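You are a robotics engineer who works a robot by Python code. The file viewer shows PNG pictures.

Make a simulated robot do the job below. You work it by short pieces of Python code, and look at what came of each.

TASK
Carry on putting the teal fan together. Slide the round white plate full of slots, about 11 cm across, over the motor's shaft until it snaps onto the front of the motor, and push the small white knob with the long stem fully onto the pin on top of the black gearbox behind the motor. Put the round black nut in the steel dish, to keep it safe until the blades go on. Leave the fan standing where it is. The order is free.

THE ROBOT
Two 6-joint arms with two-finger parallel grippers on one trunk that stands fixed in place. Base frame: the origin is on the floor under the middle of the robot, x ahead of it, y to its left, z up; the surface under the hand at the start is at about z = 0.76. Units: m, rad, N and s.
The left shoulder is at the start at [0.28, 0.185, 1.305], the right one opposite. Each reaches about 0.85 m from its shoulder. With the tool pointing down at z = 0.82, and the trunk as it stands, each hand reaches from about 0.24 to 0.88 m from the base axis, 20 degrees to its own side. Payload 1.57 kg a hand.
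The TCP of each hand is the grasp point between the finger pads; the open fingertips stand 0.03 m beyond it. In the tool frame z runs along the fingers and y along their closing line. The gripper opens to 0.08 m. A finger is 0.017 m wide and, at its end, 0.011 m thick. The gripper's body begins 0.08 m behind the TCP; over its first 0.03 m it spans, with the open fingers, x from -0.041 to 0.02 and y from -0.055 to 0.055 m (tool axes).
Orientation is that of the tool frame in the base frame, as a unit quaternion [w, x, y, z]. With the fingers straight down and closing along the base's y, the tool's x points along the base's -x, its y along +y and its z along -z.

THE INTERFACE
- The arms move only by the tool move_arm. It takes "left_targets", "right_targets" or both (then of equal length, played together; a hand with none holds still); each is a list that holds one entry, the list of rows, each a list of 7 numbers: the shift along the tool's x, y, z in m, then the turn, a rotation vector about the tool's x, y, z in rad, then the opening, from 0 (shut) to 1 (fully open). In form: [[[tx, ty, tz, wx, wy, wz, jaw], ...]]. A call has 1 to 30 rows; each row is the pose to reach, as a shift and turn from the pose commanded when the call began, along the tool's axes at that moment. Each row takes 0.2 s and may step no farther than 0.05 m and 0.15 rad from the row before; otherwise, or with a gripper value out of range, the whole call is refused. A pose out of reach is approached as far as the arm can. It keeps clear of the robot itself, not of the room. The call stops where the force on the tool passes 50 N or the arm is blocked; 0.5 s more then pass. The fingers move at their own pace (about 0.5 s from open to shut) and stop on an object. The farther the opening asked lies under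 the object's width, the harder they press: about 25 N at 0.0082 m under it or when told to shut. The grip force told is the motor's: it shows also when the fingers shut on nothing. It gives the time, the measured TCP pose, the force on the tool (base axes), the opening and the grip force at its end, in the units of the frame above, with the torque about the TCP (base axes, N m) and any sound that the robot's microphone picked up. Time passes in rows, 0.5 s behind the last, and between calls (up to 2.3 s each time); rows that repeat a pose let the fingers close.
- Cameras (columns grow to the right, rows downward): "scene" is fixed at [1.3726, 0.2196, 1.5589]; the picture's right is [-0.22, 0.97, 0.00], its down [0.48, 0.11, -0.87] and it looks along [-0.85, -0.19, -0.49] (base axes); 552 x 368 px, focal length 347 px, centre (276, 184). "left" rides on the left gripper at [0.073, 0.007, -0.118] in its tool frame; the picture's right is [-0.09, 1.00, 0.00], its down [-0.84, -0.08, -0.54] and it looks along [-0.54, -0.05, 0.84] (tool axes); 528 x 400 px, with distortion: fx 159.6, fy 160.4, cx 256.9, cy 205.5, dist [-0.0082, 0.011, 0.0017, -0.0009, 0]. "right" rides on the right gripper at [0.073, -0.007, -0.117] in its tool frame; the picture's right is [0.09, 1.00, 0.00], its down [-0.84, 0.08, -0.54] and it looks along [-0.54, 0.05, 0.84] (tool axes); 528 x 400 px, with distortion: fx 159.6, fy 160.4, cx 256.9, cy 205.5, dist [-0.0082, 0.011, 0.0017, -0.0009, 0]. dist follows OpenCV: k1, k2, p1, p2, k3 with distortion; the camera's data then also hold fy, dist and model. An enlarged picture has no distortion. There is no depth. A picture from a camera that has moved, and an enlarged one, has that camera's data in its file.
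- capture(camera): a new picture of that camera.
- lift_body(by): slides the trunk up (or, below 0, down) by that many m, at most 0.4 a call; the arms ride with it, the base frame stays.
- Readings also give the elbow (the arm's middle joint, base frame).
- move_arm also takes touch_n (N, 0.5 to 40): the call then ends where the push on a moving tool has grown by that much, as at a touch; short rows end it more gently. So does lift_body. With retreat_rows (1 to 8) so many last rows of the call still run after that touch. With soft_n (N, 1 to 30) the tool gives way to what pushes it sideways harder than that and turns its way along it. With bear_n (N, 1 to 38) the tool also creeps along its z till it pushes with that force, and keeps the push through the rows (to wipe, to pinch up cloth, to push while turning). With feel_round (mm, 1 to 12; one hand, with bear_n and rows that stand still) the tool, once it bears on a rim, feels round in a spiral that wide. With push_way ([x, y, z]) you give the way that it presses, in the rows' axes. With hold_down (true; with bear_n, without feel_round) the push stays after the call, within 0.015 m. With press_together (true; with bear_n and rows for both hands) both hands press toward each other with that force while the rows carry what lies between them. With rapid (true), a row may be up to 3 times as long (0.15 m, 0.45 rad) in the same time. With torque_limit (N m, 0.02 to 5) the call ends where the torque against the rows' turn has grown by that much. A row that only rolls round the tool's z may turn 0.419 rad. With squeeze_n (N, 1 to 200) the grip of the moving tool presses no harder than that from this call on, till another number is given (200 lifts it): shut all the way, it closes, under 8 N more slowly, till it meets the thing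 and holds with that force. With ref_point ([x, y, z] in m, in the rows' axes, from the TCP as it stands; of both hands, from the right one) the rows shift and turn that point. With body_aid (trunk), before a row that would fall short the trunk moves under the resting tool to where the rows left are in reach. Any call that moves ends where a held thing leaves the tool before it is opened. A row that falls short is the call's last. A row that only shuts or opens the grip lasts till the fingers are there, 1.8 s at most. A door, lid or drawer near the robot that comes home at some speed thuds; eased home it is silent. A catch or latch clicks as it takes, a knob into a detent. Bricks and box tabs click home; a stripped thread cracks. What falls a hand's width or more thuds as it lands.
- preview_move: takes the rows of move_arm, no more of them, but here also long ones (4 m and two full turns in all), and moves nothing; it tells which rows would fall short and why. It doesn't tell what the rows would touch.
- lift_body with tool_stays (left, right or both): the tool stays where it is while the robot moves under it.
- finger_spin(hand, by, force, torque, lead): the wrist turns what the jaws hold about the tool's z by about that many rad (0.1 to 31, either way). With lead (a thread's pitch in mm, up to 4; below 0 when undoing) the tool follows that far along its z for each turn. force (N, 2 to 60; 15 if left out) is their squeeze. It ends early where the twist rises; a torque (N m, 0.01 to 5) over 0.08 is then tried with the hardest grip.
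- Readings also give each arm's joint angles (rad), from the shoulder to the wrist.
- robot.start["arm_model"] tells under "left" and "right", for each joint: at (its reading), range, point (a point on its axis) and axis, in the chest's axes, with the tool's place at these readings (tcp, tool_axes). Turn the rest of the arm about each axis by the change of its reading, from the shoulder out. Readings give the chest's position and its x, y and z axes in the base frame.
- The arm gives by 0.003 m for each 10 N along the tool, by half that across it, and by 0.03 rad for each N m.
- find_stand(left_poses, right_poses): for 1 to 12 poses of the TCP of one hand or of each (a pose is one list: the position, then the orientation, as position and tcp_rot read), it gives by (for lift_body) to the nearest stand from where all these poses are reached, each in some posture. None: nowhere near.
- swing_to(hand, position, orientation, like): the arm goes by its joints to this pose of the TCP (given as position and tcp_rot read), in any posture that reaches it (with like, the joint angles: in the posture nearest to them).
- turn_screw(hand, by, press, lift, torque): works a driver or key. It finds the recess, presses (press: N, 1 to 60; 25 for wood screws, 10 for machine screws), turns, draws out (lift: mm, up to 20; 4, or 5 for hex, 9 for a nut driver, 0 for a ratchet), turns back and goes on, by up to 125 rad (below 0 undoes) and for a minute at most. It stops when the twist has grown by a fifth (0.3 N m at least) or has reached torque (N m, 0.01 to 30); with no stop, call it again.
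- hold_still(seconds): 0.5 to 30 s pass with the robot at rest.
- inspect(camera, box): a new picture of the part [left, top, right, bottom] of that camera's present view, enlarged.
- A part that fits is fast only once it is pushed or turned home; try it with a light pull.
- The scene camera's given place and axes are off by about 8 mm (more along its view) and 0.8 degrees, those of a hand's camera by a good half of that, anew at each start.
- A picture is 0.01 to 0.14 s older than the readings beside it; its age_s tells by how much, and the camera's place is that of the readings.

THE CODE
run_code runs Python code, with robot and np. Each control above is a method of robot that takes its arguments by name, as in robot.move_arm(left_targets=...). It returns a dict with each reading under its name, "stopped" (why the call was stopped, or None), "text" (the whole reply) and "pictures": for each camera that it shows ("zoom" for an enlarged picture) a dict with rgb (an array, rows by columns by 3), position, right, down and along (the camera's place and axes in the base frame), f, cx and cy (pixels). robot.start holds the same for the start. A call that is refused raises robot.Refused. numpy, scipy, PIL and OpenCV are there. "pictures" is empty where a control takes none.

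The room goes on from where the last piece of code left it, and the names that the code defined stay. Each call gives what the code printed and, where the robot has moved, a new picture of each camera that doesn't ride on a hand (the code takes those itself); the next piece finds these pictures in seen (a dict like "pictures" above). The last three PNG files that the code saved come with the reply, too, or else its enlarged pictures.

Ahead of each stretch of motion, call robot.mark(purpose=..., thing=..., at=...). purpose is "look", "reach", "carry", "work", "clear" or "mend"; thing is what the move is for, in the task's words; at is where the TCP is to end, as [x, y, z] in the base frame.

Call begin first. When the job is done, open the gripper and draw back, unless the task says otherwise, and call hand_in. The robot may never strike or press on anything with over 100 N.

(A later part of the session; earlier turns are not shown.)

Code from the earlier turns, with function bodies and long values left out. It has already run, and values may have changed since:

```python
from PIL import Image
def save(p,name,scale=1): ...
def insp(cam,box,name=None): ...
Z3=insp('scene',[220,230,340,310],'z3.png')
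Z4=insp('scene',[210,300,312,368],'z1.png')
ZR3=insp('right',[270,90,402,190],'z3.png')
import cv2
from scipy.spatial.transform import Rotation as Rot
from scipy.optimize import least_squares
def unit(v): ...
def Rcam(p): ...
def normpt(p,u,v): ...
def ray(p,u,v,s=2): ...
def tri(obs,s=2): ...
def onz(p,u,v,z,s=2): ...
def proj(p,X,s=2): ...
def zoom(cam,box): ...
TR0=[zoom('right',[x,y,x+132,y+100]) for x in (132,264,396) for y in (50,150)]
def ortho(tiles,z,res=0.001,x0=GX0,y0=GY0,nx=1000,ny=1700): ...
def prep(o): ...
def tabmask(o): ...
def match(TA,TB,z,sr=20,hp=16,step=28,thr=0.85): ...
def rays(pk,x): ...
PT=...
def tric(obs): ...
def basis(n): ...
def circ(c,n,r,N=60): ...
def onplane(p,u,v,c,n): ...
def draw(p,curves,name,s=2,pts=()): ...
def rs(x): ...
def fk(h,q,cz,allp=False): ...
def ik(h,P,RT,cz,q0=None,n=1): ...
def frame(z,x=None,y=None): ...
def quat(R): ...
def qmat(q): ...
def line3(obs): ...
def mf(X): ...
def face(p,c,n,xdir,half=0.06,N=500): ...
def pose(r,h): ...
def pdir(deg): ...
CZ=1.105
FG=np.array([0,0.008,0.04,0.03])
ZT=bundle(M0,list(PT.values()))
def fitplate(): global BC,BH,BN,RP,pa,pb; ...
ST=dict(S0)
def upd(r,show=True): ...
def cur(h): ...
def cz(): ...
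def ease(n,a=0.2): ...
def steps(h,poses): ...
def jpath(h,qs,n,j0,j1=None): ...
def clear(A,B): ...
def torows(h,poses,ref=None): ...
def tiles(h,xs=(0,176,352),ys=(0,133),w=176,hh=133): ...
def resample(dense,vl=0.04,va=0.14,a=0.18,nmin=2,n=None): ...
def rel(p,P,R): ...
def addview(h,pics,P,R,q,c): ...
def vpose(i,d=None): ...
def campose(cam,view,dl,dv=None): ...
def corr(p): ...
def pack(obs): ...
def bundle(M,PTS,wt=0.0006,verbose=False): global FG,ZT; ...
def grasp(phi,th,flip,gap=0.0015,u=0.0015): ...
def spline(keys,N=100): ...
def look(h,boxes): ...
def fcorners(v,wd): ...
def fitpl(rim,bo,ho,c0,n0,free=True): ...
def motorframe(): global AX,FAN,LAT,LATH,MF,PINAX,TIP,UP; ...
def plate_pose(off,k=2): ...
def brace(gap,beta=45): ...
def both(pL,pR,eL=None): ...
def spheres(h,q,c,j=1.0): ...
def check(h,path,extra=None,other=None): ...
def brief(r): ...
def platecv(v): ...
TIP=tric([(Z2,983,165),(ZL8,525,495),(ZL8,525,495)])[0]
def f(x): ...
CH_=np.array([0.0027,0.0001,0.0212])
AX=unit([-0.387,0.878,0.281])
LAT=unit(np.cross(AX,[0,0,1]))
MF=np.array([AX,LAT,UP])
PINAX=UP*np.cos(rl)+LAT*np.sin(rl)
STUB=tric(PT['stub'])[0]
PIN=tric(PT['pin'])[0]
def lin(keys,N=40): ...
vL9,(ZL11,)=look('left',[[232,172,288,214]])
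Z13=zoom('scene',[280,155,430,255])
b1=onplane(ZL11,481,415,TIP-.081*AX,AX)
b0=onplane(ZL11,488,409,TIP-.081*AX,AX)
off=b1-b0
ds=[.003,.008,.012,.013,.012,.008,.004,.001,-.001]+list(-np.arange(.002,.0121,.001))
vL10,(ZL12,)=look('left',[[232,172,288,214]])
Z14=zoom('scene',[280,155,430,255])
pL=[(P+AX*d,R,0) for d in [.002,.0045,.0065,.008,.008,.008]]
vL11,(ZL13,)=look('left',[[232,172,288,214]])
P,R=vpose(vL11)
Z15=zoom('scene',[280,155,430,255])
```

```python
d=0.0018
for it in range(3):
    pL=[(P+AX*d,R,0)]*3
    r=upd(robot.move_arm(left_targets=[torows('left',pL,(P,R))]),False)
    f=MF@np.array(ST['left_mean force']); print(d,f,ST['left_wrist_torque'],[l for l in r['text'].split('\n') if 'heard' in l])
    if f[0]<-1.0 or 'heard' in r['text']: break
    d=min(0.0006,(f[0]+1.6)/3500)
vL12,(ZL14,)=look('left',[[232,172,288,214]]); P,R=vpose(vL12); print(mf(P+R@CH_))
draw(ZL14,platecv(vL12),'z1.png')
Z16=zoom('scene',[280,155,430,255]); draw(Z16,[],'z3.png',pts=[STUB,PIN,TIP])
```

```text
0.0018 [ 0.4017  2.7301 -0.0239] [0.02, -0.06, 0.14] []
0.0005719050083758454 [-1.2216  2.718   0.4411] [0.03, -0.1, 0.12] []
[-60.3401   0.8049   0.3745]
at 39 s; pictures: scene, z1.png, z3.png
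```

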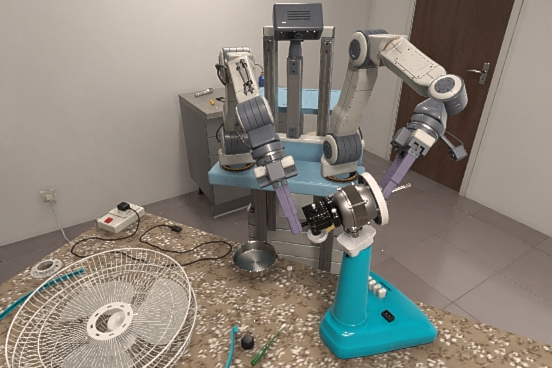

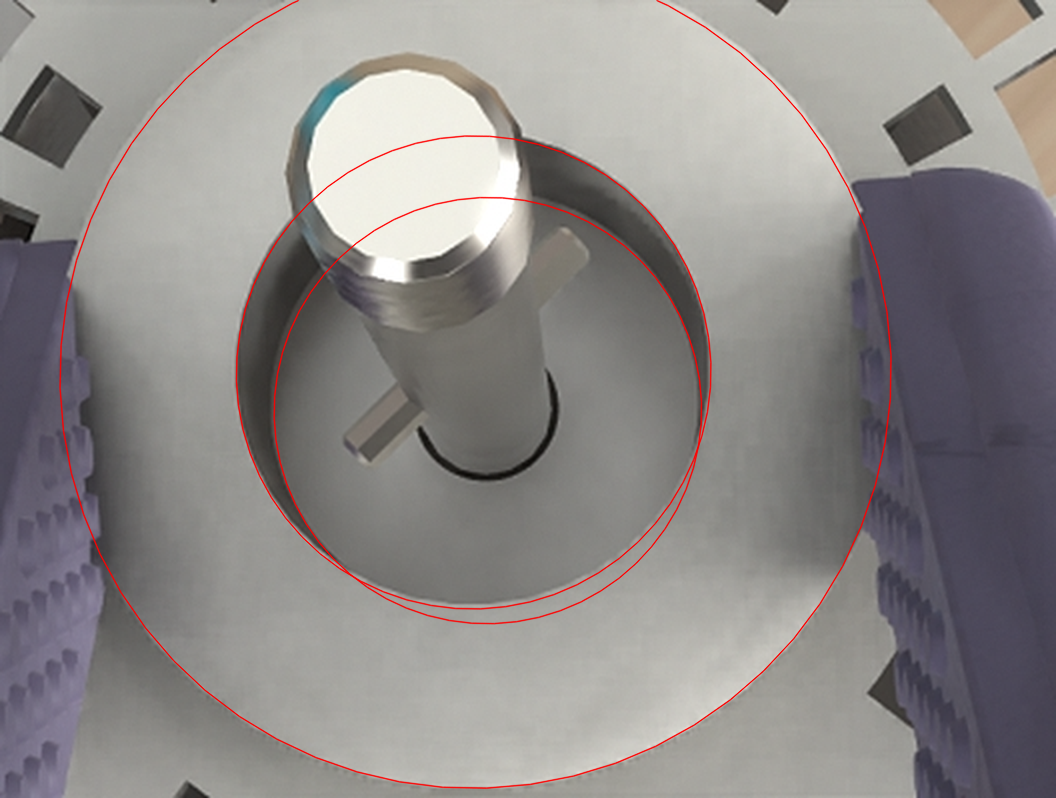

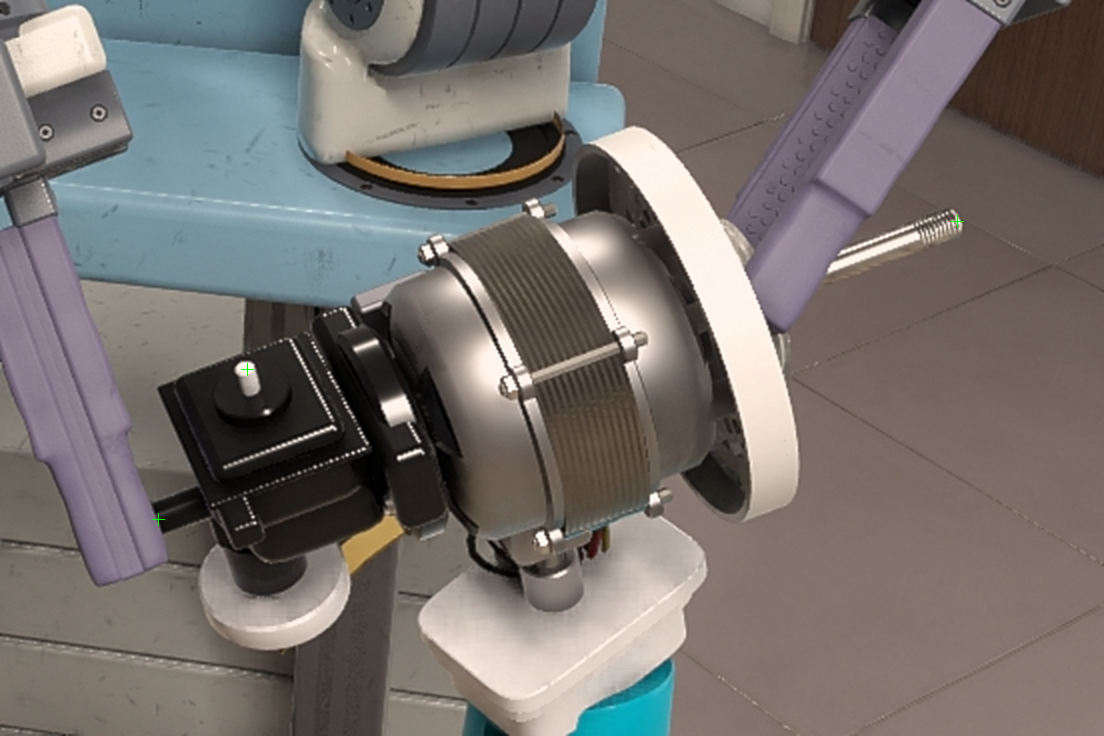

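```python
NUT=tric(PT['nut'])[0]; KN=tric(PT['knob'])[0]; Zv=np.array([0,0,1.])
o,_=ortho(TR0,ZT+0.005,res=0.00025,x0=NUT[0]-0.1,y0=NUT[1]-0.1,nx=800,ny=800)
def fingerbox(c,ydir,op):
    y=unit(ydir); x=np.cross(y,Zv); return [np.array([c+s*y*a+x*b for a,b in[(op/2,-.0085),(op/2,.0085),(op/2+.0115,.0085),(op/2+.0115,-.0085),(op/2,-.0085)]]) for s in(1,-1)]
o=np.ascontiguousarray(o)
for C in fingerbox(NUT,[-0.6,0.8,0],0.047)+[circ(NUT,Zv,.0175)]:
    cv2.polylines(o,[np.round(np.c_[(C[:,1]-NUT[1]+.1),(C[:,0]-NUT[0]+.1)]/0.00025).astype(np.int32)],False,(255,0,0),1,cv2.LINE_AA)
Image.fromarray(o).save('z1.png')
nb=np.r_[NUT[:2],ZT]
draw(Z4,[circ(NUT,Zv,.012),circ(nb,Zv,.0175),circ(nb+0.014*Zv,Zv,.0168)],'z2.png')
DISH=onz(corr(ZR3),217,221,ZT+0.001); print(DISH,NUT,KN)
kb=np.r_[KN[:2],ZT]
draw(Z3,[circ(DISH,Zv,.062),circ(DISH+0.034*Zv,Zv,.075),circ(KN,Zv,.008),circ(KN-.007*Zv,Zv,.008),circ(kb,Zv,.0045)],'z3.png')
```

```text
[ 0.5224 -0.0539  0.7603] [0.8127 0.0066 0.781 ] [0.5444 0.0639 0.7898]
at 39 s; pictures: z1.png, z2.png, z3.png
```

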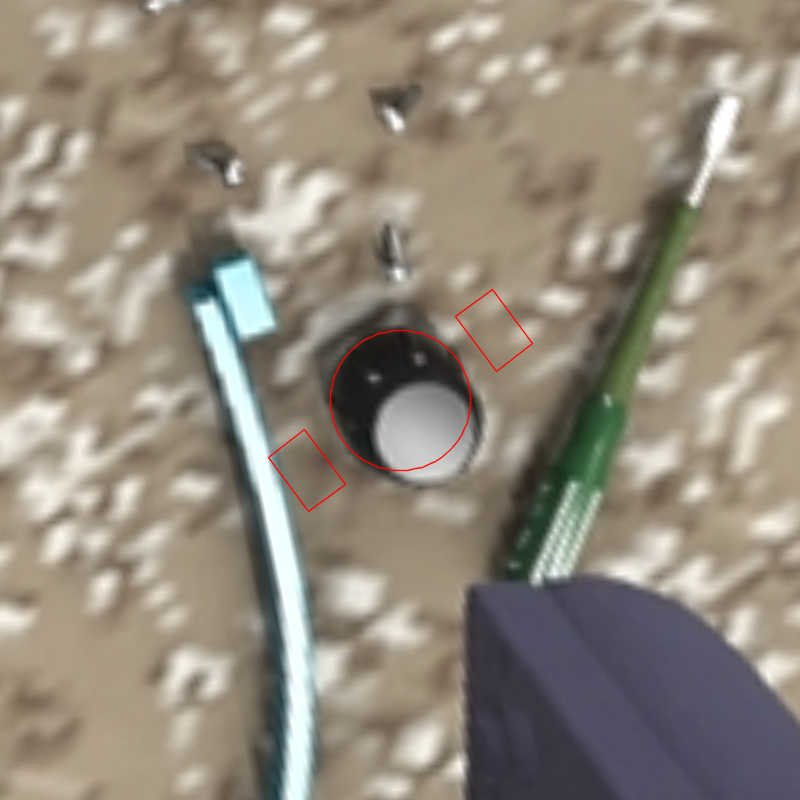

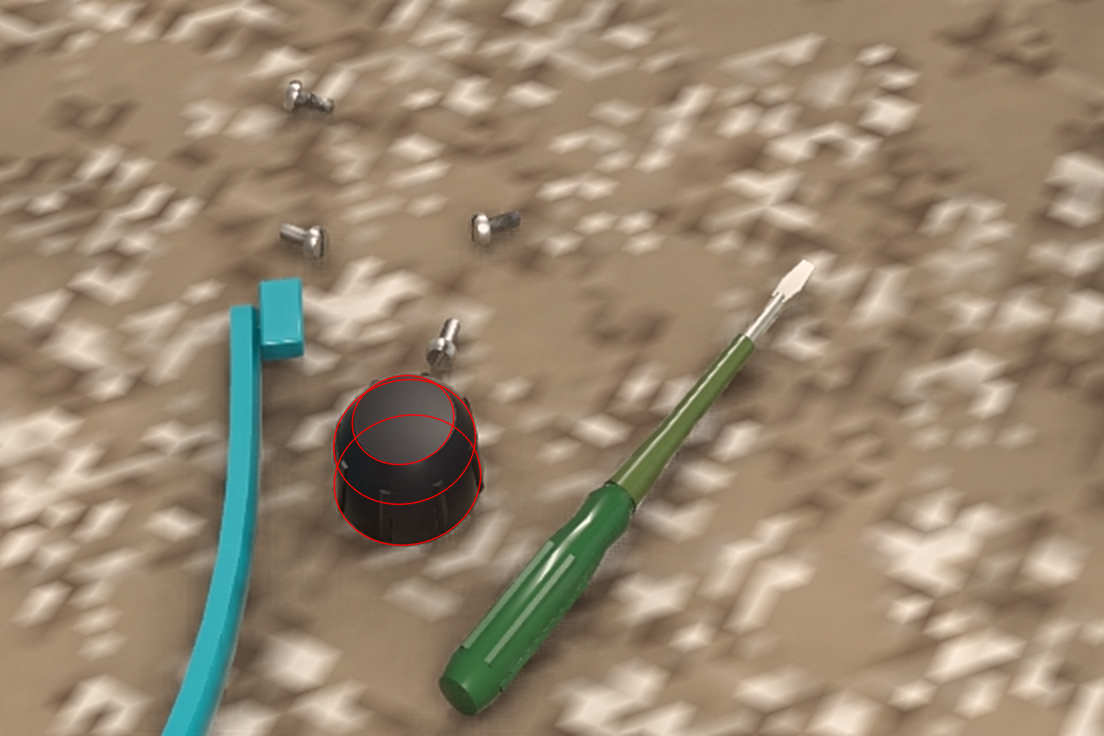

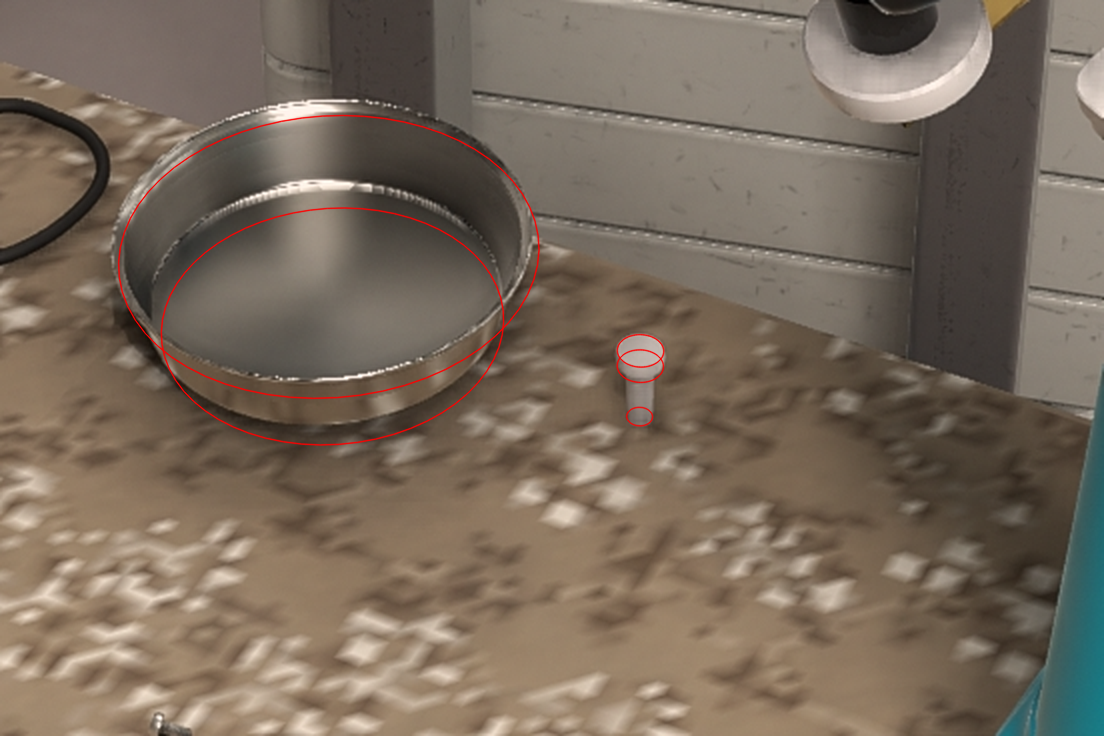

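```python
def fitcirc(obs,x0):
    s=least_squares(lambda x:[np.linalg.norm(onplane(*o,x[:3],Zv)-x[:3])-x[3] for o in obs],x0,x_scale=0.01); return s.x,np.std(s.fun)
print('floor',fitcirc([(Z3,u,v) for u,v in[(152,295),(190,228),(325,188),(450,215),(499,278)]]+[(ZR3,u,v) for u,v in[(106,240),(150,120),(240,85),(332,190),(290,298),(200,343),(130,305)]],[.52,-.05,.765,.062]))
print('rim',fitcirc([(Z3,u,v) for u,v in[(112,250),(180,145),(325,100),(470,135),(532,225),(470,335),(320,381),(180,350)]]+[(ZR3,u,v) for u,v in[(91,240),(140,105),(255,57),(371,190),(320,315),(210,376),(120,330)]],[.52,-.05,.8,.075]))
P,R=vpose(vL12)
P1=P-0.0004*LAT-0.0003*AX; P2=P-0.13*R[:,2]+0.05*Zv
pL=[(P1,R,.62),(P1,R,.75),(P1,R,.88)]+resample(spline([(P1,R,.88),(P1-0.04*R[:,2]+0.005*Zv,R,.95),(P2,R,1.0)]),vl=0.03,a=0.35)
o=check('left',pL); print(robot.preview_move(left_targets=[torows('left',pL,(P,R))])['text'])
robot.mark(purpose='clear',thing='round white plate full of slots',at=[float(v) for v in P2])
brief(robot.move_arm(left_targets=[torows('left',pL,(P,R))]))
vL13,(ZL15,)=look('left',[[205,120,315,203]]); save(ZL15,'z1.png',2)
Z17=zoom('scene',[280,155,430,255]); draw(Z17,[],'z3.png',pts=[STUB,PIN,TIP])
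```

```text
floor (array([ 0.5211, -0.0565,  0.7695,  0.0629]), np.float64(0.0010820011170448562))
rim (array([ 0.5212, -0.0566,  0.8001,  0.0749]), np.float64(0.0008047276859959438))
11 rows; ikerr 0.0 dq 0.099 other 0.155 fan 0.004 zmin 1.055 steps [0.0291 0.0007] qend [ 0.85  0.14  0.    1.26  0.82  1.65 -2.26]
every row is in reach
clock: 42.0
left_position: [0.6449, 0.3518, 1.3551]
left_tcp_rot: [0.392, 0.632, 0.667, 0.028]
left_wrist_force: [-0.1, 0.1, 0.7]
left_wrist_torque: [0.0, -0.01, 0.0]
left_width: 0.0798
left_grip_force: 0.1
left_joint angles: [0.846, 0.133, 0.0, 1.271, 0.812, 1.658, -2.253]
right_position: [0.7977, 0.1162, 1.1615]
right_tcp_rot: [0.263, -0.153, 0.932, 0.196]
right_wrist_force: [0.0, 0.0, -0.3]
right_wrist_torque: [0.02, -0.01, 0.0]
right_width: 0.0
right_grip_force: 18.9
right_joint angles: [-0.447, 0.456, 0.0, 1.398, 0.349, 0.681, -0.08]
left joints allow a turn about the tool's z of: [0.698, -5.236]
at 42 s; pictures: scene, z1.png, z3.png
```

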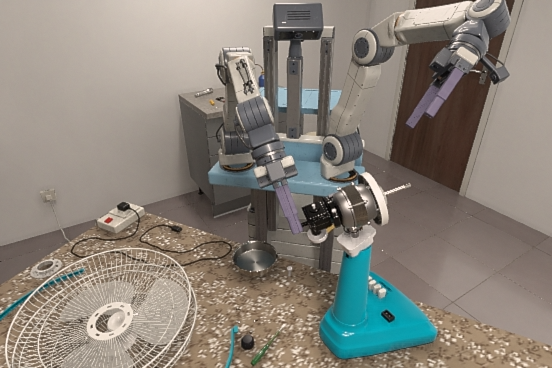

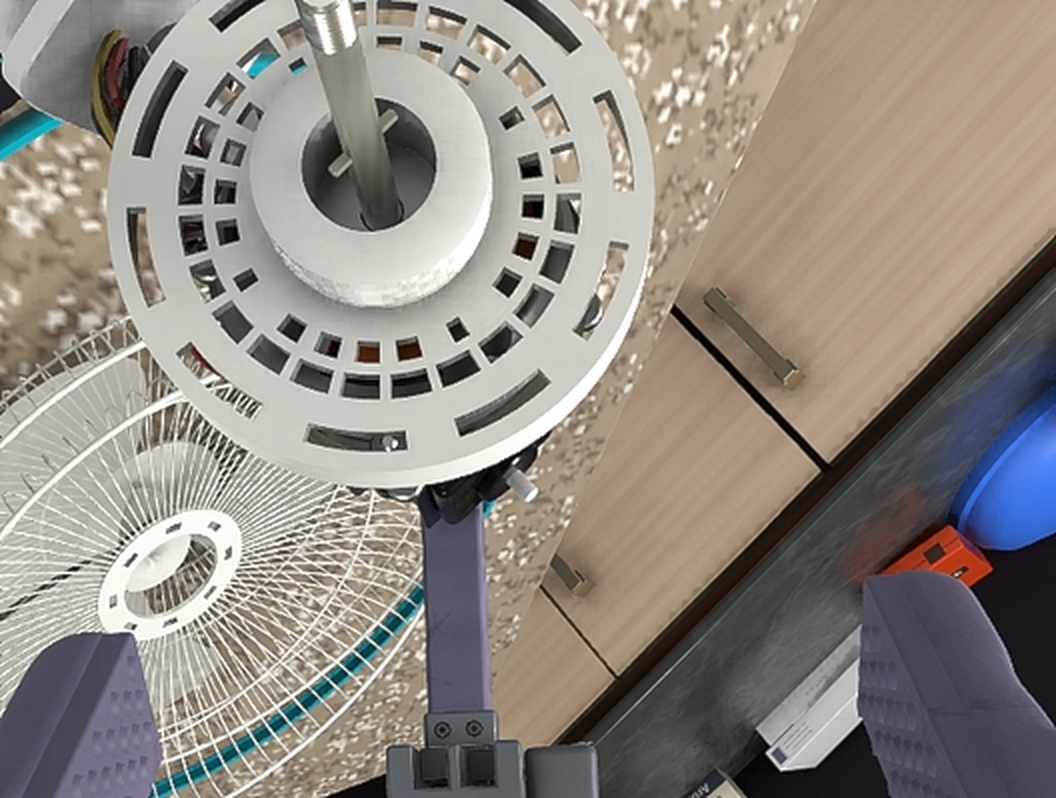

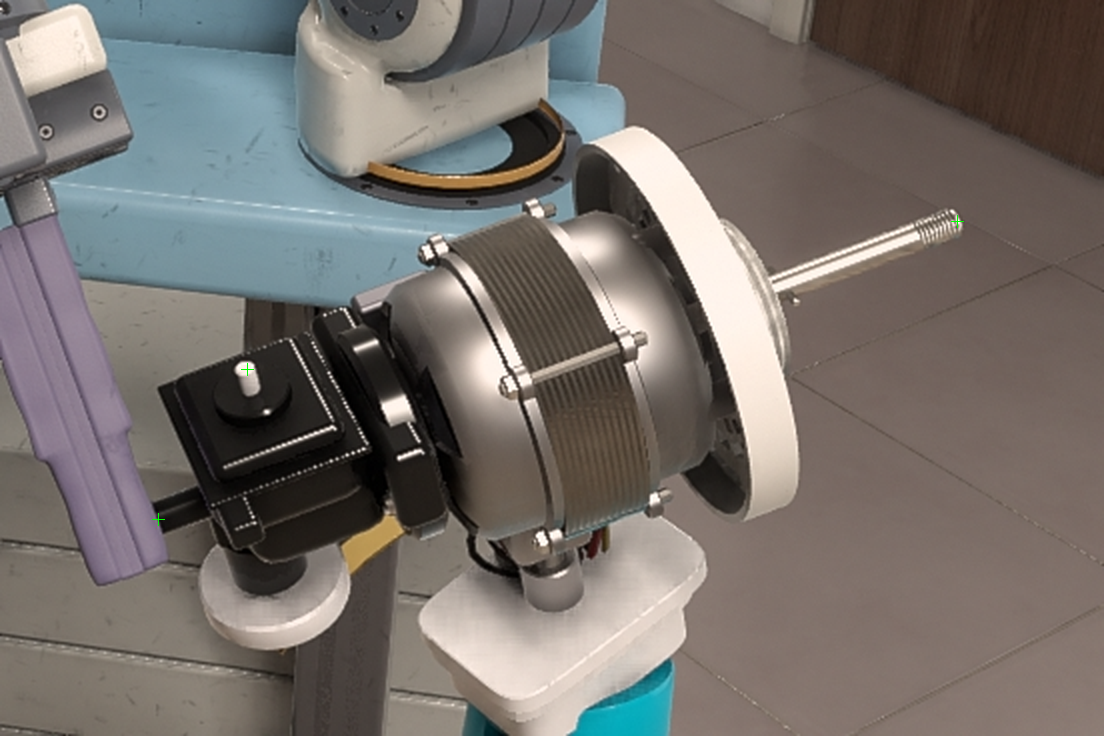

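```python
RN=frame([0,0,-1],y=[-0.72,0.69,0]); PN=np.r_[NUT[:2],ZT+0.003+FG[3]]
Ppre=PN+0.04*Zv
vR4,_=look('right',[[235,150,375,256]]); ref=vpose(vR4)
def slerp(R0,R1,t): return R0@Rot.from_rotvec(Rot.from_matrix(R0.T@R1).as_rotvec()*t).as_matrix()
keys=[(*ref,0),(ref[0]-0.035*AX,slerp(ref[1],RN,.05),.05),(np.array([0.812,0.02,1.03]),slerp(ref[1],RN,.5),.58),(Ppre,RN,.58)]
pR=resample(spline(keys),vl=0.036,a=0.28)
o=check('right',pR); print(o[:,3].round(3)); pv=robot.preview_move(right_targets=[torows('right',pR+[(PN,RN,.58)],ref)])['text']; print(pv)
if 'every' in pv and o[3:,3].min()>0.02:
    robot.mark(purpose='reach',thing='round black nut',at=[float(v) for v in PN])
    brief(robot.move_arm(right_targets=[torows('right',pR,ref)]))
    vR5,pics=look('right',[[185,110,335,223]]+[[x,0,x+176,133] for x in(0,176,352)]); ZR7=pics[0]; TR3=pics[1:]
    print(vpose(vR5)[0],Ppre)
    nb=np.r_[NUT[:2],ZT]; ncv=[circ(NUT,Zv,.012),circ(nb,Zv,.0175)]
    draw(ZR7,ncv+fingerbox(nb+0.003*Zv,RN[:,1],0.0464),'z1.png',pts=fcorners(vR5,ST['right_width']))
    draw(zoom('scene',[210,300,312,368]),ncv,'z2.png',pts=fcorners(vR5,ST['right_width']))
```

```text
14 rows; ikerr 0.0 dq 0.089 other 0.236 fan 0.004 zmin 0.798 steps [0.0346 0.0965] qend [-0.35  1.15  0.    1.08  0.    0.91 -0.46]
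[0.004 0.02  0.042 0.066 0.074 0.074 0.079 0.09  0.098 0.104 0.103 0.104 0.105 0.105]
every row is in reach
clock: 45.4
left_position: [0.645, 0.3518, 1.3552]
left_tcp_rot: [0.392, 0.633, 0.667, 0.028]
left_wrist_force: [0.1, -0.2, 0.0]
left_wrist_torque: [-0.01, 0.01, -0.02]
left_width: 0.0798
left_grip_force: 0.1
left_joint angles: [0.846, 0.133, 0.0, 1.271, 0.812, 1.658, -2.253]
right_position: [0.8152, 0.0064, 0.8344]
right_tcp_rot: [0.002, -0.39, 0.921, -0.003]
right_wrist_force: [0.3, -0.6, -0.5]
right_wrist_torque: [-0.06, -0.03, 0.02]
right_width: 0.0457
right_grip_force: 0.1
right_joint angles: [-0.346, 1.148, 0.0, 1.075, -0.009, 0.916, -0.452]
right joints allow a turn about the tool's z of: [3.316, -2.443]
[0.8147 0.0062 0.8341] [0.8127 0.0066 0.833 ]
at 45 s; pictures: scene, z1.png, z2.png
```

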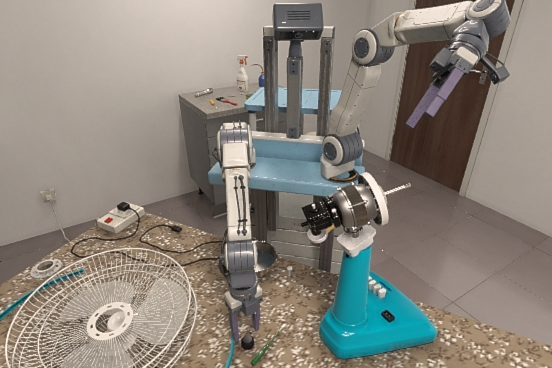

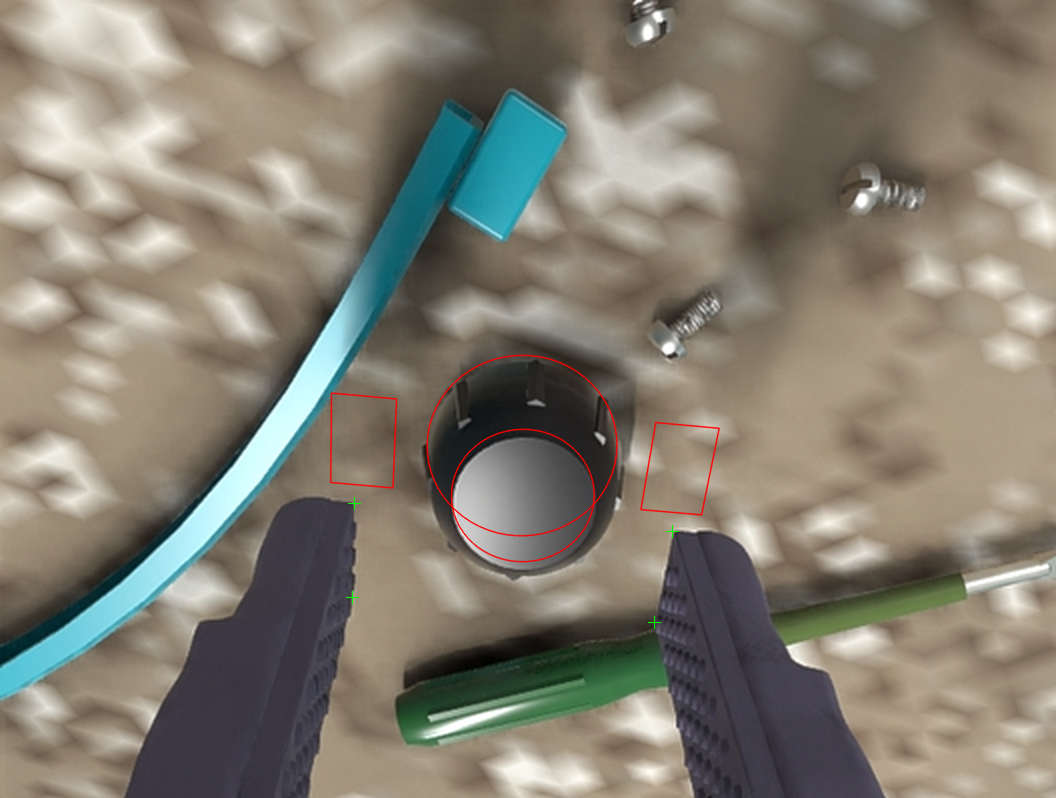

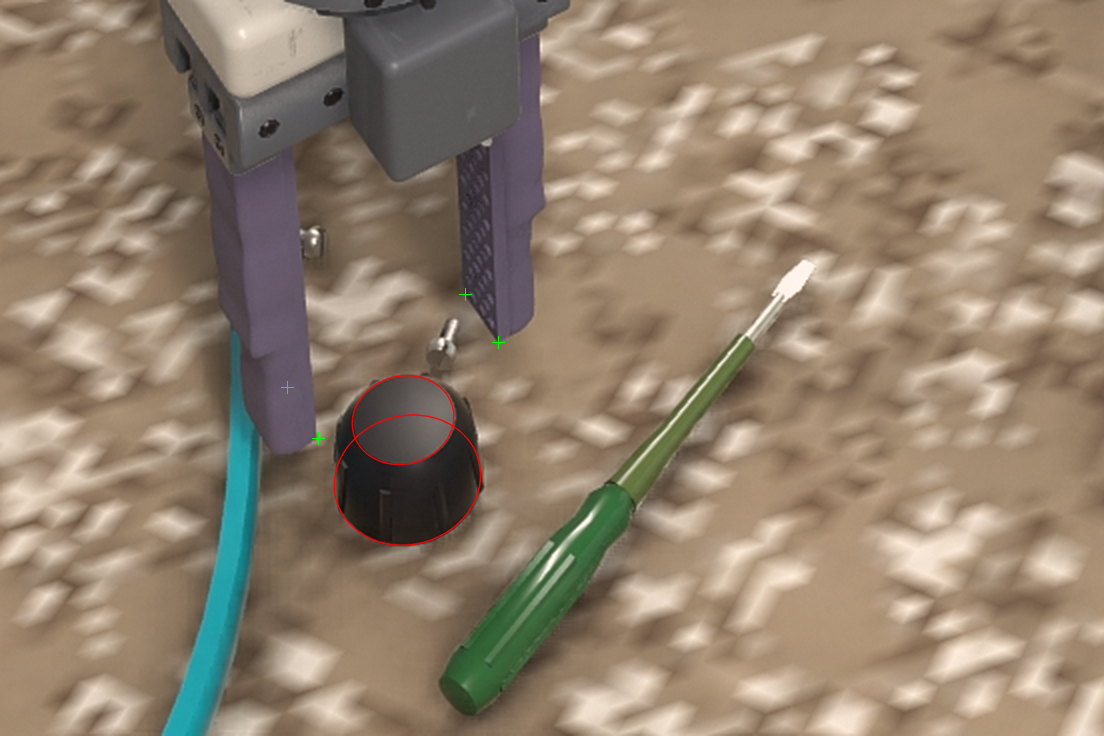

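```python
ref=vpose(vR5)
RN=frame([0,0,-1],y=[-0.81,0.58,0]); PN=np.r_[NUT[:2],ZT+0.003+FG[3]]-0.0005*RN[:,0]+0.0005*RN[:,1]
pR=resample(lin([(*ref,.58),(PN+0.022*Zv,RN,.58),(PN,RN,.58)]),vl=0.011,a=0.35)+[(PN,RN,.47),(PN,RN,0)]
def brief(r,h=None):
    upd(r,False)
    print('\n'.join(l for l in r['text'].split('\n') if not any(k in l for k in('elbow','chest','trunk travel','allow')) and not (h and l.startswith('left'))))
brief(robot.move_arm(right_targets=[torows('right',pR,ref)]),1)
vR6,(ZR8,)=look('right',[[185,130,335,243]]); save(ZR8,'z1.png',2); print(vpose(vR6)[0],PN)
```

```text
clock: 47.7
right_position: [0.8125, 0.0076, 0.7915]
right_tcp_rot: [0.0, -0.46, 0.888, 0.0]
right_wrist_force: [0.6, -0.4, -0.6]
right_mean force: [0.11, -0.44, 0.21]
right_wrist_torque: [0.03, -0.02, 0.0]
right_width: 0.0347
right_grip_force: 24.8
right_joint angles: [-0.347, 1.236, 0.0, 1.047, 0.0, 0.857, -0.607]
[0.8119 0.0074 0.7914] [0.8126 0.0073 0.793 ]
at 48 s; pictures: scene, z1.png
```

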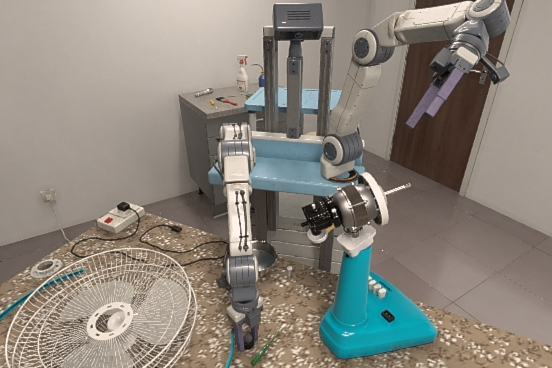

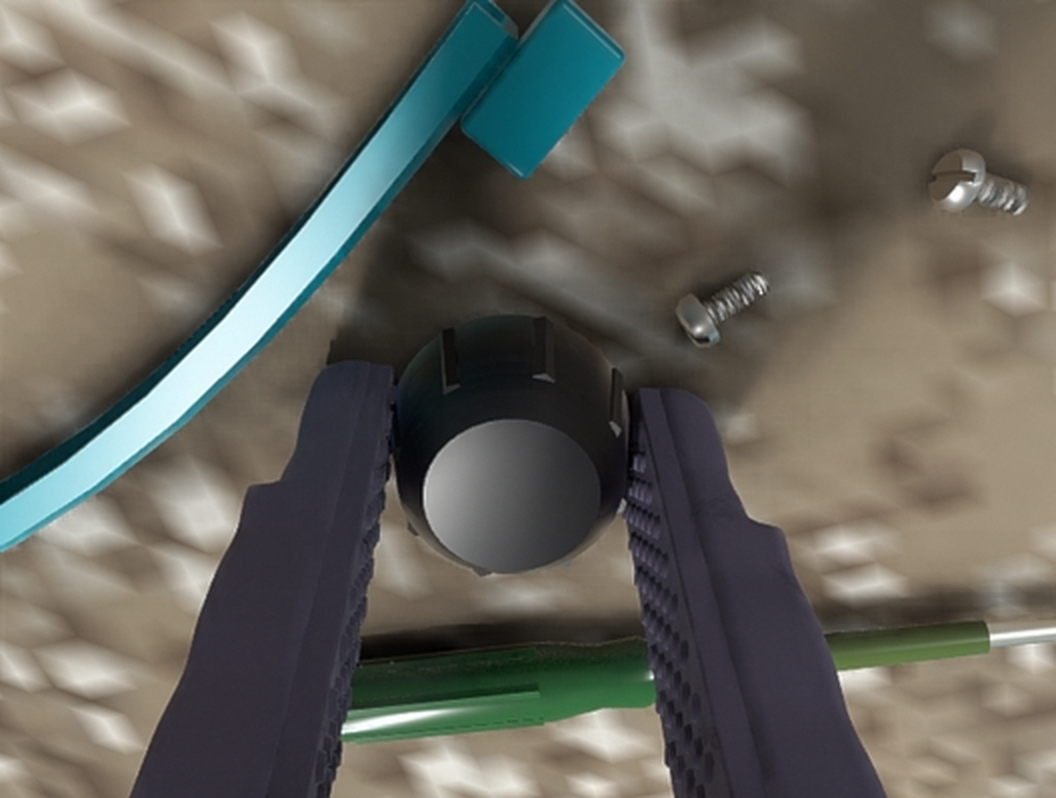

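```python
ref=vpose(vR6); hN=ref[0][2]-ZT
DISH=np.array([0.521,-0.0565,0.7695]); PD=DISH+hN*Zv; RD=ref[1]
keys=[(*ref,0),(ref[0]+[-0.004,0,0.04],RD,0),(np.array([0.75,-0.005,0.875]),RD,0),(np.array([0.58,-0.043,0.878]),RD,0),(PD+[0.004,0,0.04],RD,0),(PD+0.005*Zv,RD,0)]
pR=resample(spline(keys),vl=0.034,a=0.28)
o=check('right',pR); pv=robot.preview_move(right_targets=[torows('right',pR+[(PD-0.01*Zv,RD,0)],ref)])['text']; print(pv)
if 'every' in pv:
    robot.mark(purpose='carry',thing='round black nut',at=[float(v) for v in PD])
    brief(robot.move_arm(right_targets=[torows('right',pR,ref)]),1)
    brief(robot.move_arm(right_targets=[[[0,0,0.0012*(k+1),0,0,0,0] for k in range(14)]],touch_n=2.5),1)
    vR7,pics=look('right',[[150,110,370,276],[330,100,506,233]]); save(pics[0],'z1.png',2); ZR9=pics[1]; print(vpose(vR7)[0],PD)
    draw(ZR9,[circ(KN,Zv,.008),circ(np.r_[KN[:2],ZT],Zv,.0045)],'z2.png')
    save(zoom('scene',[210,215,330,295]),'z3.png',2)
```

```text
16 rows; ikerr 0.0 dq 0.172 other 0.239 fan 0.101 zmin 0.763 steps [0.0322 0.0016] qend [-0.49  0.74  0.    2.44 -0.01 -0.03 -0.46]
every row is in reach
clock: 51.4
right_position: [0.5189, -0.0563, 0.8088]
right_tcp_rot: [0.0, -0.458, 0.889, 0.001]
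right_wrist_force: [0.1, -0.1, -0.7]
right_wrist_torque: [0.02, 0.0, 0.0]
right_width: 0.0347
right_grip_force: 24.8
right_joint angles: [-0.492, 0.728, 0.0, 2.443, -0.002, -0.031, -0.459]
clock: 53.0
right_position: [0.5188, -0.0569, 0.8048]
right_tcp_rot: [0.0, -0.46, 0.888, 0.0]
right_wrist_force: [-0.6, 0.1, 0.4]
right_wrist_torque: [0.03, 0.0, -0.03]
right_width: 0.0344
right_grip_force: 25.4
right_joint angles: [-0.49, 0.745, 0.0, 2.44, 0.005, -0.044, -0.468]
stopped in row 5 (right hand): the force on the tool changed by as much as was asked; the commanded pose now lies on the row's line, as far along as the tool got
[ 0.5193 -0.057   0.8054] [ 0.521  -0.0565  0.8017]
at 53 s; pictures: scene, z1.png, z2.png, z3.png
```

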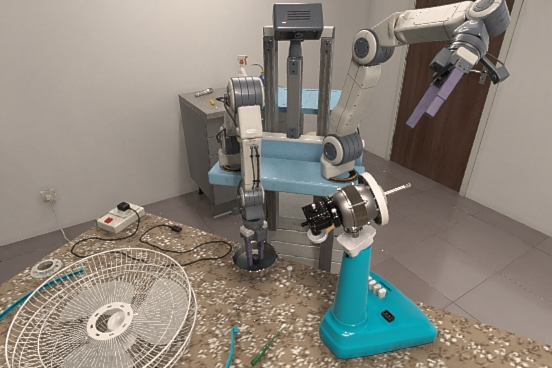

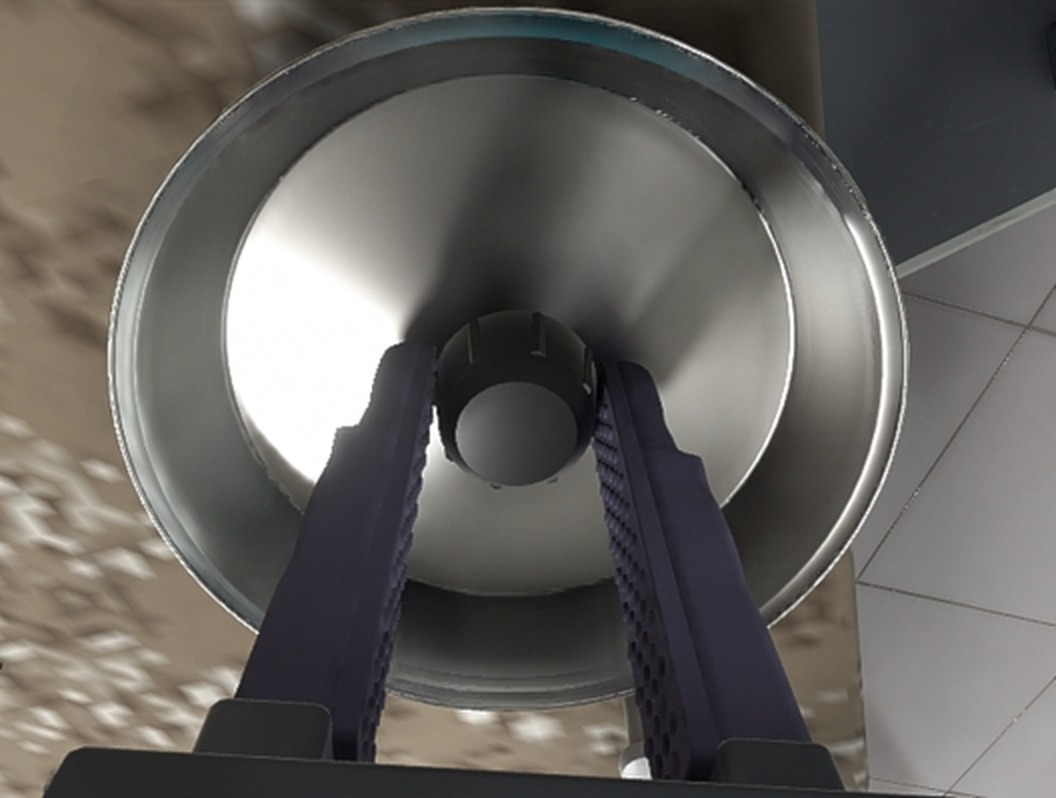

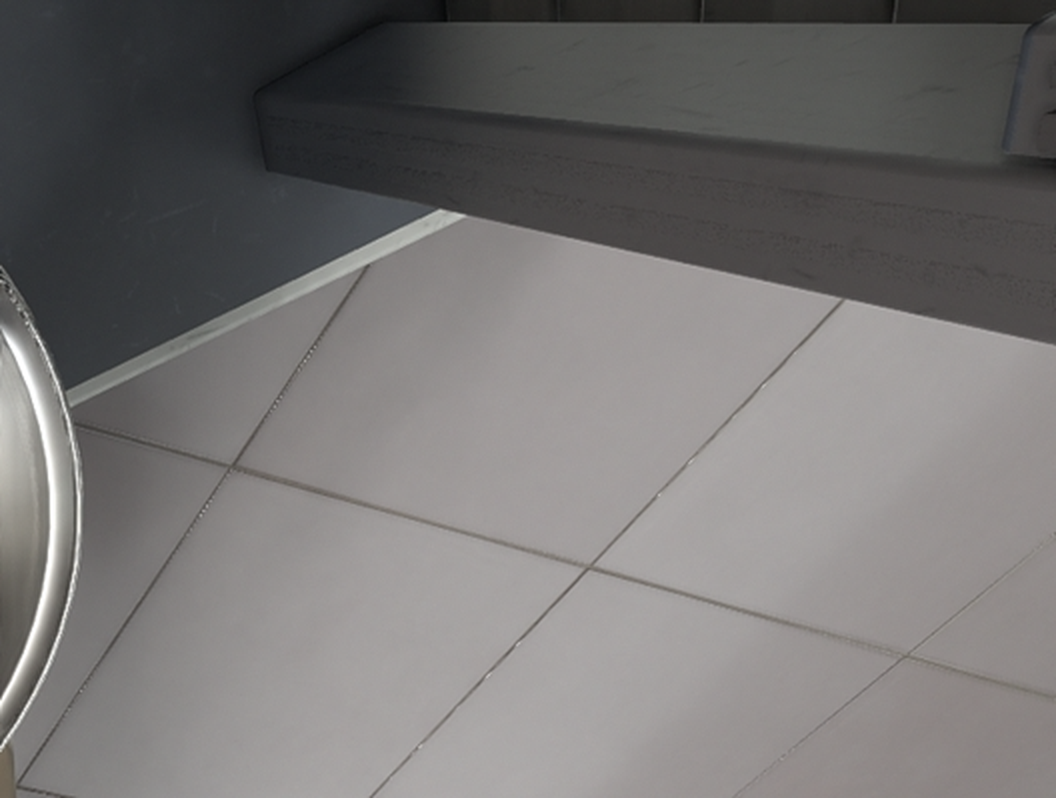

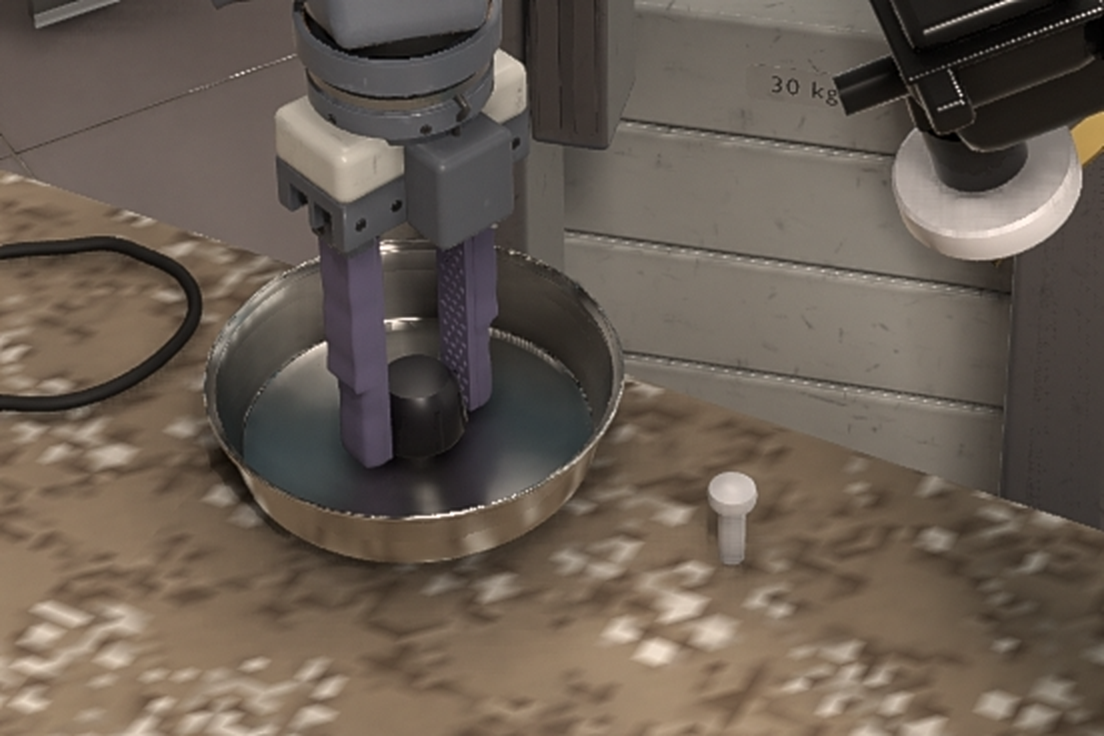

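```python
HZ=0.021
def knobgrip(top,n,d,th):
    d=unit(np.array(d,float)-n*np.dot(d,n)); t=np.radians(th); z=-(n*np.cos(t)+d*np.sin(t)); R=frame(z,x=d)
    return top-0.0035*n-R@[FG[0],0,HZ],R
qR=np.array(ST['right_joint angles'])
for th in(34,38):
    for az in(-110,-90,-75,-60,-45):
        P,R=knobgrip(KN,Zv,[np.cos(np.radians(az)),np.sin(np.radians(az)),0],th)
        e,q=min([ik('right',P,R,CZ,[-0.4,0.8,0,2.2,j5,0.6,j7]) for j5,j7 in((1.3,-1),(-1.3,1.5))],key=lambda t:t[0]+1e-3*(t[1][5]<0)); print(th,az,round(e,4),q.round(2),'cam',P+R@[.073,0,-.125])
    for dd in([-.81,-.58,0],[-.9,-.42,0],[-.65,-.76,0]):
        for up in(.05,.02):
            P,R=knobgrip(PIN+up*PINAX,PINAX,dd,th); e,q=ik('right',P,R,CZ,[-0.45,0.5,0,1.0,0,1.1,0]); print('   pin',th,dd,up,round(e,4),q.round(2),np.linalg.norm(P-.225*R[:,2]-[.28,-.185,CZ]).round(3))
```

```text
34 -110 0.0 [-0.5   0.9   0.    2.47 -0.55 -0.78 -0.21] cam [ 0.4958 -0.0699  0.8664]
34 -90 0.0 [-0.4   0.89  0.    2.34 -1.06 -0.63 -0.14] cam [ 0.5444 -0.0784  0.8664]
34 -75 0.0 [-0.37  0.9   0.    2.22 -1.5  -0.59  0.04] cam [ 0.5813 -0.0736  0.8664]
34 -60 0.0 [-0.37  0.93  0.    2.08  1.23  0.63 -2.92] cam [ 0.6156 -0.0594  0.8664]
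34 -45 0.0 [-0.4   0.96  0.    1.95  0.91  0.71 -2.8 ] cam [ 0.6451 -0.0367  0.8664]
   pin 34 [-0.81, -0.58, 0] 0.05 0.0 [-0.42  0.66  0.    0.68  0.37  1.32 -0.12] 0.608
   pin 34 [-0.81, -0.58, 0] 0.02 0.0 [-0.44  0.6   0.    0.9   0.38  1.17 -0.16] 0.59
   pin 34 [-0.9, -0.42, 0] 0.05 0.0 [-0.47  0.67  0.    0.65  0.25  1.33  0.11] 0.611
   pin 34 [-0.9, -0.42, 0] 0.02 0.0 [-0.49  0.6   0.    0.87  0.25  1.18  0.08] 0.592
   pin 34 [-0.65, -0.76, 0] 0.05 0.0 [-0.37  0.71  0.    0.63  0.52  1.38 -0.39] 0.611
   pin 34 [-0.65, -0.76, 0] 0.02 0.0 [-0.38  0.64  0.    0.86  0.54  1.23 -0.46] 0.593
38 -110 0.0 [-0.46  0.94  0.    2.49 -0.57 -0.89 -0.25] cam [ 0.494  -0.0748  0.8562]
38 -90 0.0 [-0.35  0.93  0.    2.34 -1.07 -0.72 -0.19] cam [ 0.5444 -0.0837  0.8562]
38 -75 0.0 [-0.33  0.94  0.    2.21 -1.51 -0.66 -0.  ] cam [ 0.5826 -0.0786  0.8562]
38 -60 0.0 [-0.33  0.96  0.    2.06  1.23  0.7  -2.95] cam [ 0.6182 -0.0639  0.8562]
38 -45 0.0 [-0.36  0.99  0.    1.91  0.92  0.79 -2.83] cam [ 0.6488 -0.0405  0.8562]
   pin 38 [-0.81, -0.58, 0] 0.05 0.0 [-0.42  0.56  0.    0.88  0.4   1.15 -0.16] 0.591
   pin 38 [-0.81, -0.58, 0] 0.02 0.0 [-0.44  0.53  0.    1.05  0.41  1.03 -0.2 ] 0.573
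   pin 38 [-0.9, -0.42, 0] 0.05 0.0 [-0.48  0.56  0.    0.86  0.24  1.16  0.09] 0.594
   pin 38 [-0.9, -0.42, 0] 0.02 0.0 [-0.49  0.52  0.    1.03  0.25  1.03  0.07] 0.575
   pin 38 [-0.65, -0.76, 0] 0.05 0.0 [-0.36  0.61  0.    0.85  0.57  1.22 -0.46] 0.595
   pin 38 [-0.65, -0.76, 0] 0.02 0.0 [-0.38  0.57  0.    1.02  0.6   1.1  -0.53] 0.576
at 53 s; pictures: none, as the robot has not moved
```

```python
def hybrid(h,ref,Pkeys,Rend,qend,jaws,N=100,wf=lambda s:s):
    from scipy.interpolate import CubicSpline
    Ps=np.array([ref[0]]+list(Pkeys)); d=np.r_[0,np.cumsum(np.linalg.norm(np.diff(Ps,axis=0),axis=1))]; d/=d[-1]; cs=CubicSpline(d,Ps,bc_type='natural')
    q0=np.array(ST[h+'_joint angles']); dR=Rot.from_matrix(ref[1]@fk(h,q0,CZ)[1].T).as_rotvec(); q=q0.copy(); out=[];qs=[]
    for s in np.linspace(0,1,N):
        q[4:]=q0[4:]+(qend[4:]-q0[4:])*wf(s)
        def f(x): qq=q.copy(); qq[[0,1,3]]=x; return fk(h,qq,CZ)[0]-cs(s)
        q[[0,1,3]]=least_squares(f,q[[0,1,3]]).x; qs.append(q.copy())
        out.append((cs(s),Rot.from_rotvec(dR*(1-s)).as_matrix()@fk(h,q,CZ)[1],float(np.interp(s,d,jaws))))
    print('end err',Rot.from_matrix(out[-1][1].T@Rend).magnitude(),'qmax',np.max(qs,0).round(2),'qmin',np.min(qs,0).round(2))
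    return out
ref=vpose(vR7); az=np.radians(-98)
PK,RK=knobgrip(KN,Zv,[np.cos(az),np.sin(az),0],38); Ppre=PK-0.022*RK[:,2]+0.015*Zv
e,qk=ik('right',Ppre,RK,CZ,[-0.4,0.9,0,2.4,-0.8,-0.8,-0.2]); print(e,qk,Ppre)
dense=hybrid('right',ref,[ref[0]+[0,0.001,0.025],ref[0]+[0.002,0.012,0.052],np.array([0.529,-0.005,0.862]),Ppre],RK,qk,[.7,.7,.7,.55,.45],wf=lambda s:s*s*(3-2*s))
pR=[(*ref,.55),(*ref,.7)]+resample(dense,vl=0.018,va=0.11,a=0.3)
o=check('right',pR)
for P,R,j in pR: t=P+R[:,2]*0.031; print(t,round(np.linalg.norm(t[:2]-DISH[:2]),3))
pv=robot.preview_move(right_targets=[torows('right',pR+[(PK,RK,.45)],ref)])['text']; print(pv)
```

```text
1.6273669912217716e-09 [-0.3397  0.811   0.      2.4742 -0.9467 -0.7387 -0.1893] [0.5407 0.0375 0.835 ]
end err 6.8752909204551265e-09 qmax [-0.33  0.81  0.    2.65  0.   -0.04 -0.19] qmin [-0.49  0.53  0.    2.44 -0.95 -0.74 -0.47]
15 rows; ikerr 0.0161 dq 0.241 other 0.238 fan 0.217 zmin 0.77 steps [0.0165 0.1014] qend [-0.34  0.81  0.    2.47 -0.95 -0.74 -0.19]
[ 0.5193 -0.057   0.7744] 0.002
[ 0.5193 -0.057   0.7744] 0.002
[ 0.5194 -0.0569  0.7782] 0.002
[ 0.5199 -0.0565  0.7862] 0.001
[ 0.5211 -0.0549  0.7986] 0.002
[ 0.5235 -0.0498  0.8143] 0.007
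[ 0.526  -0.0413  0.826 ] 0.016
[ 0.5287 -0.0288  0.833 ] 0.029
[ 0.5314 -0.0134  0.8358] 0.044
[0.5339 0.0036 0.8351] 0.061
[0.5364 0.0205 0.8314] 0.079
[0.539  0.0367 0.8245] 0.095
[0.5411 0.0473 0.8178] 0.106
[0.5426 0.0536 0.813 ] 0.112
[0.5434 0.0564 0.8106] 0.115
right hand would fall short: row 7, 8, 9, 10, 11 (row 7: joint 3 at its end (1 is at the shoulder); short by 0.012 m and 0.105 rad; another posture of the arm reaches the last pose; with body_aid the robot looks for a place from which the rows are in reach)
at 53 s; pictures: scene
```

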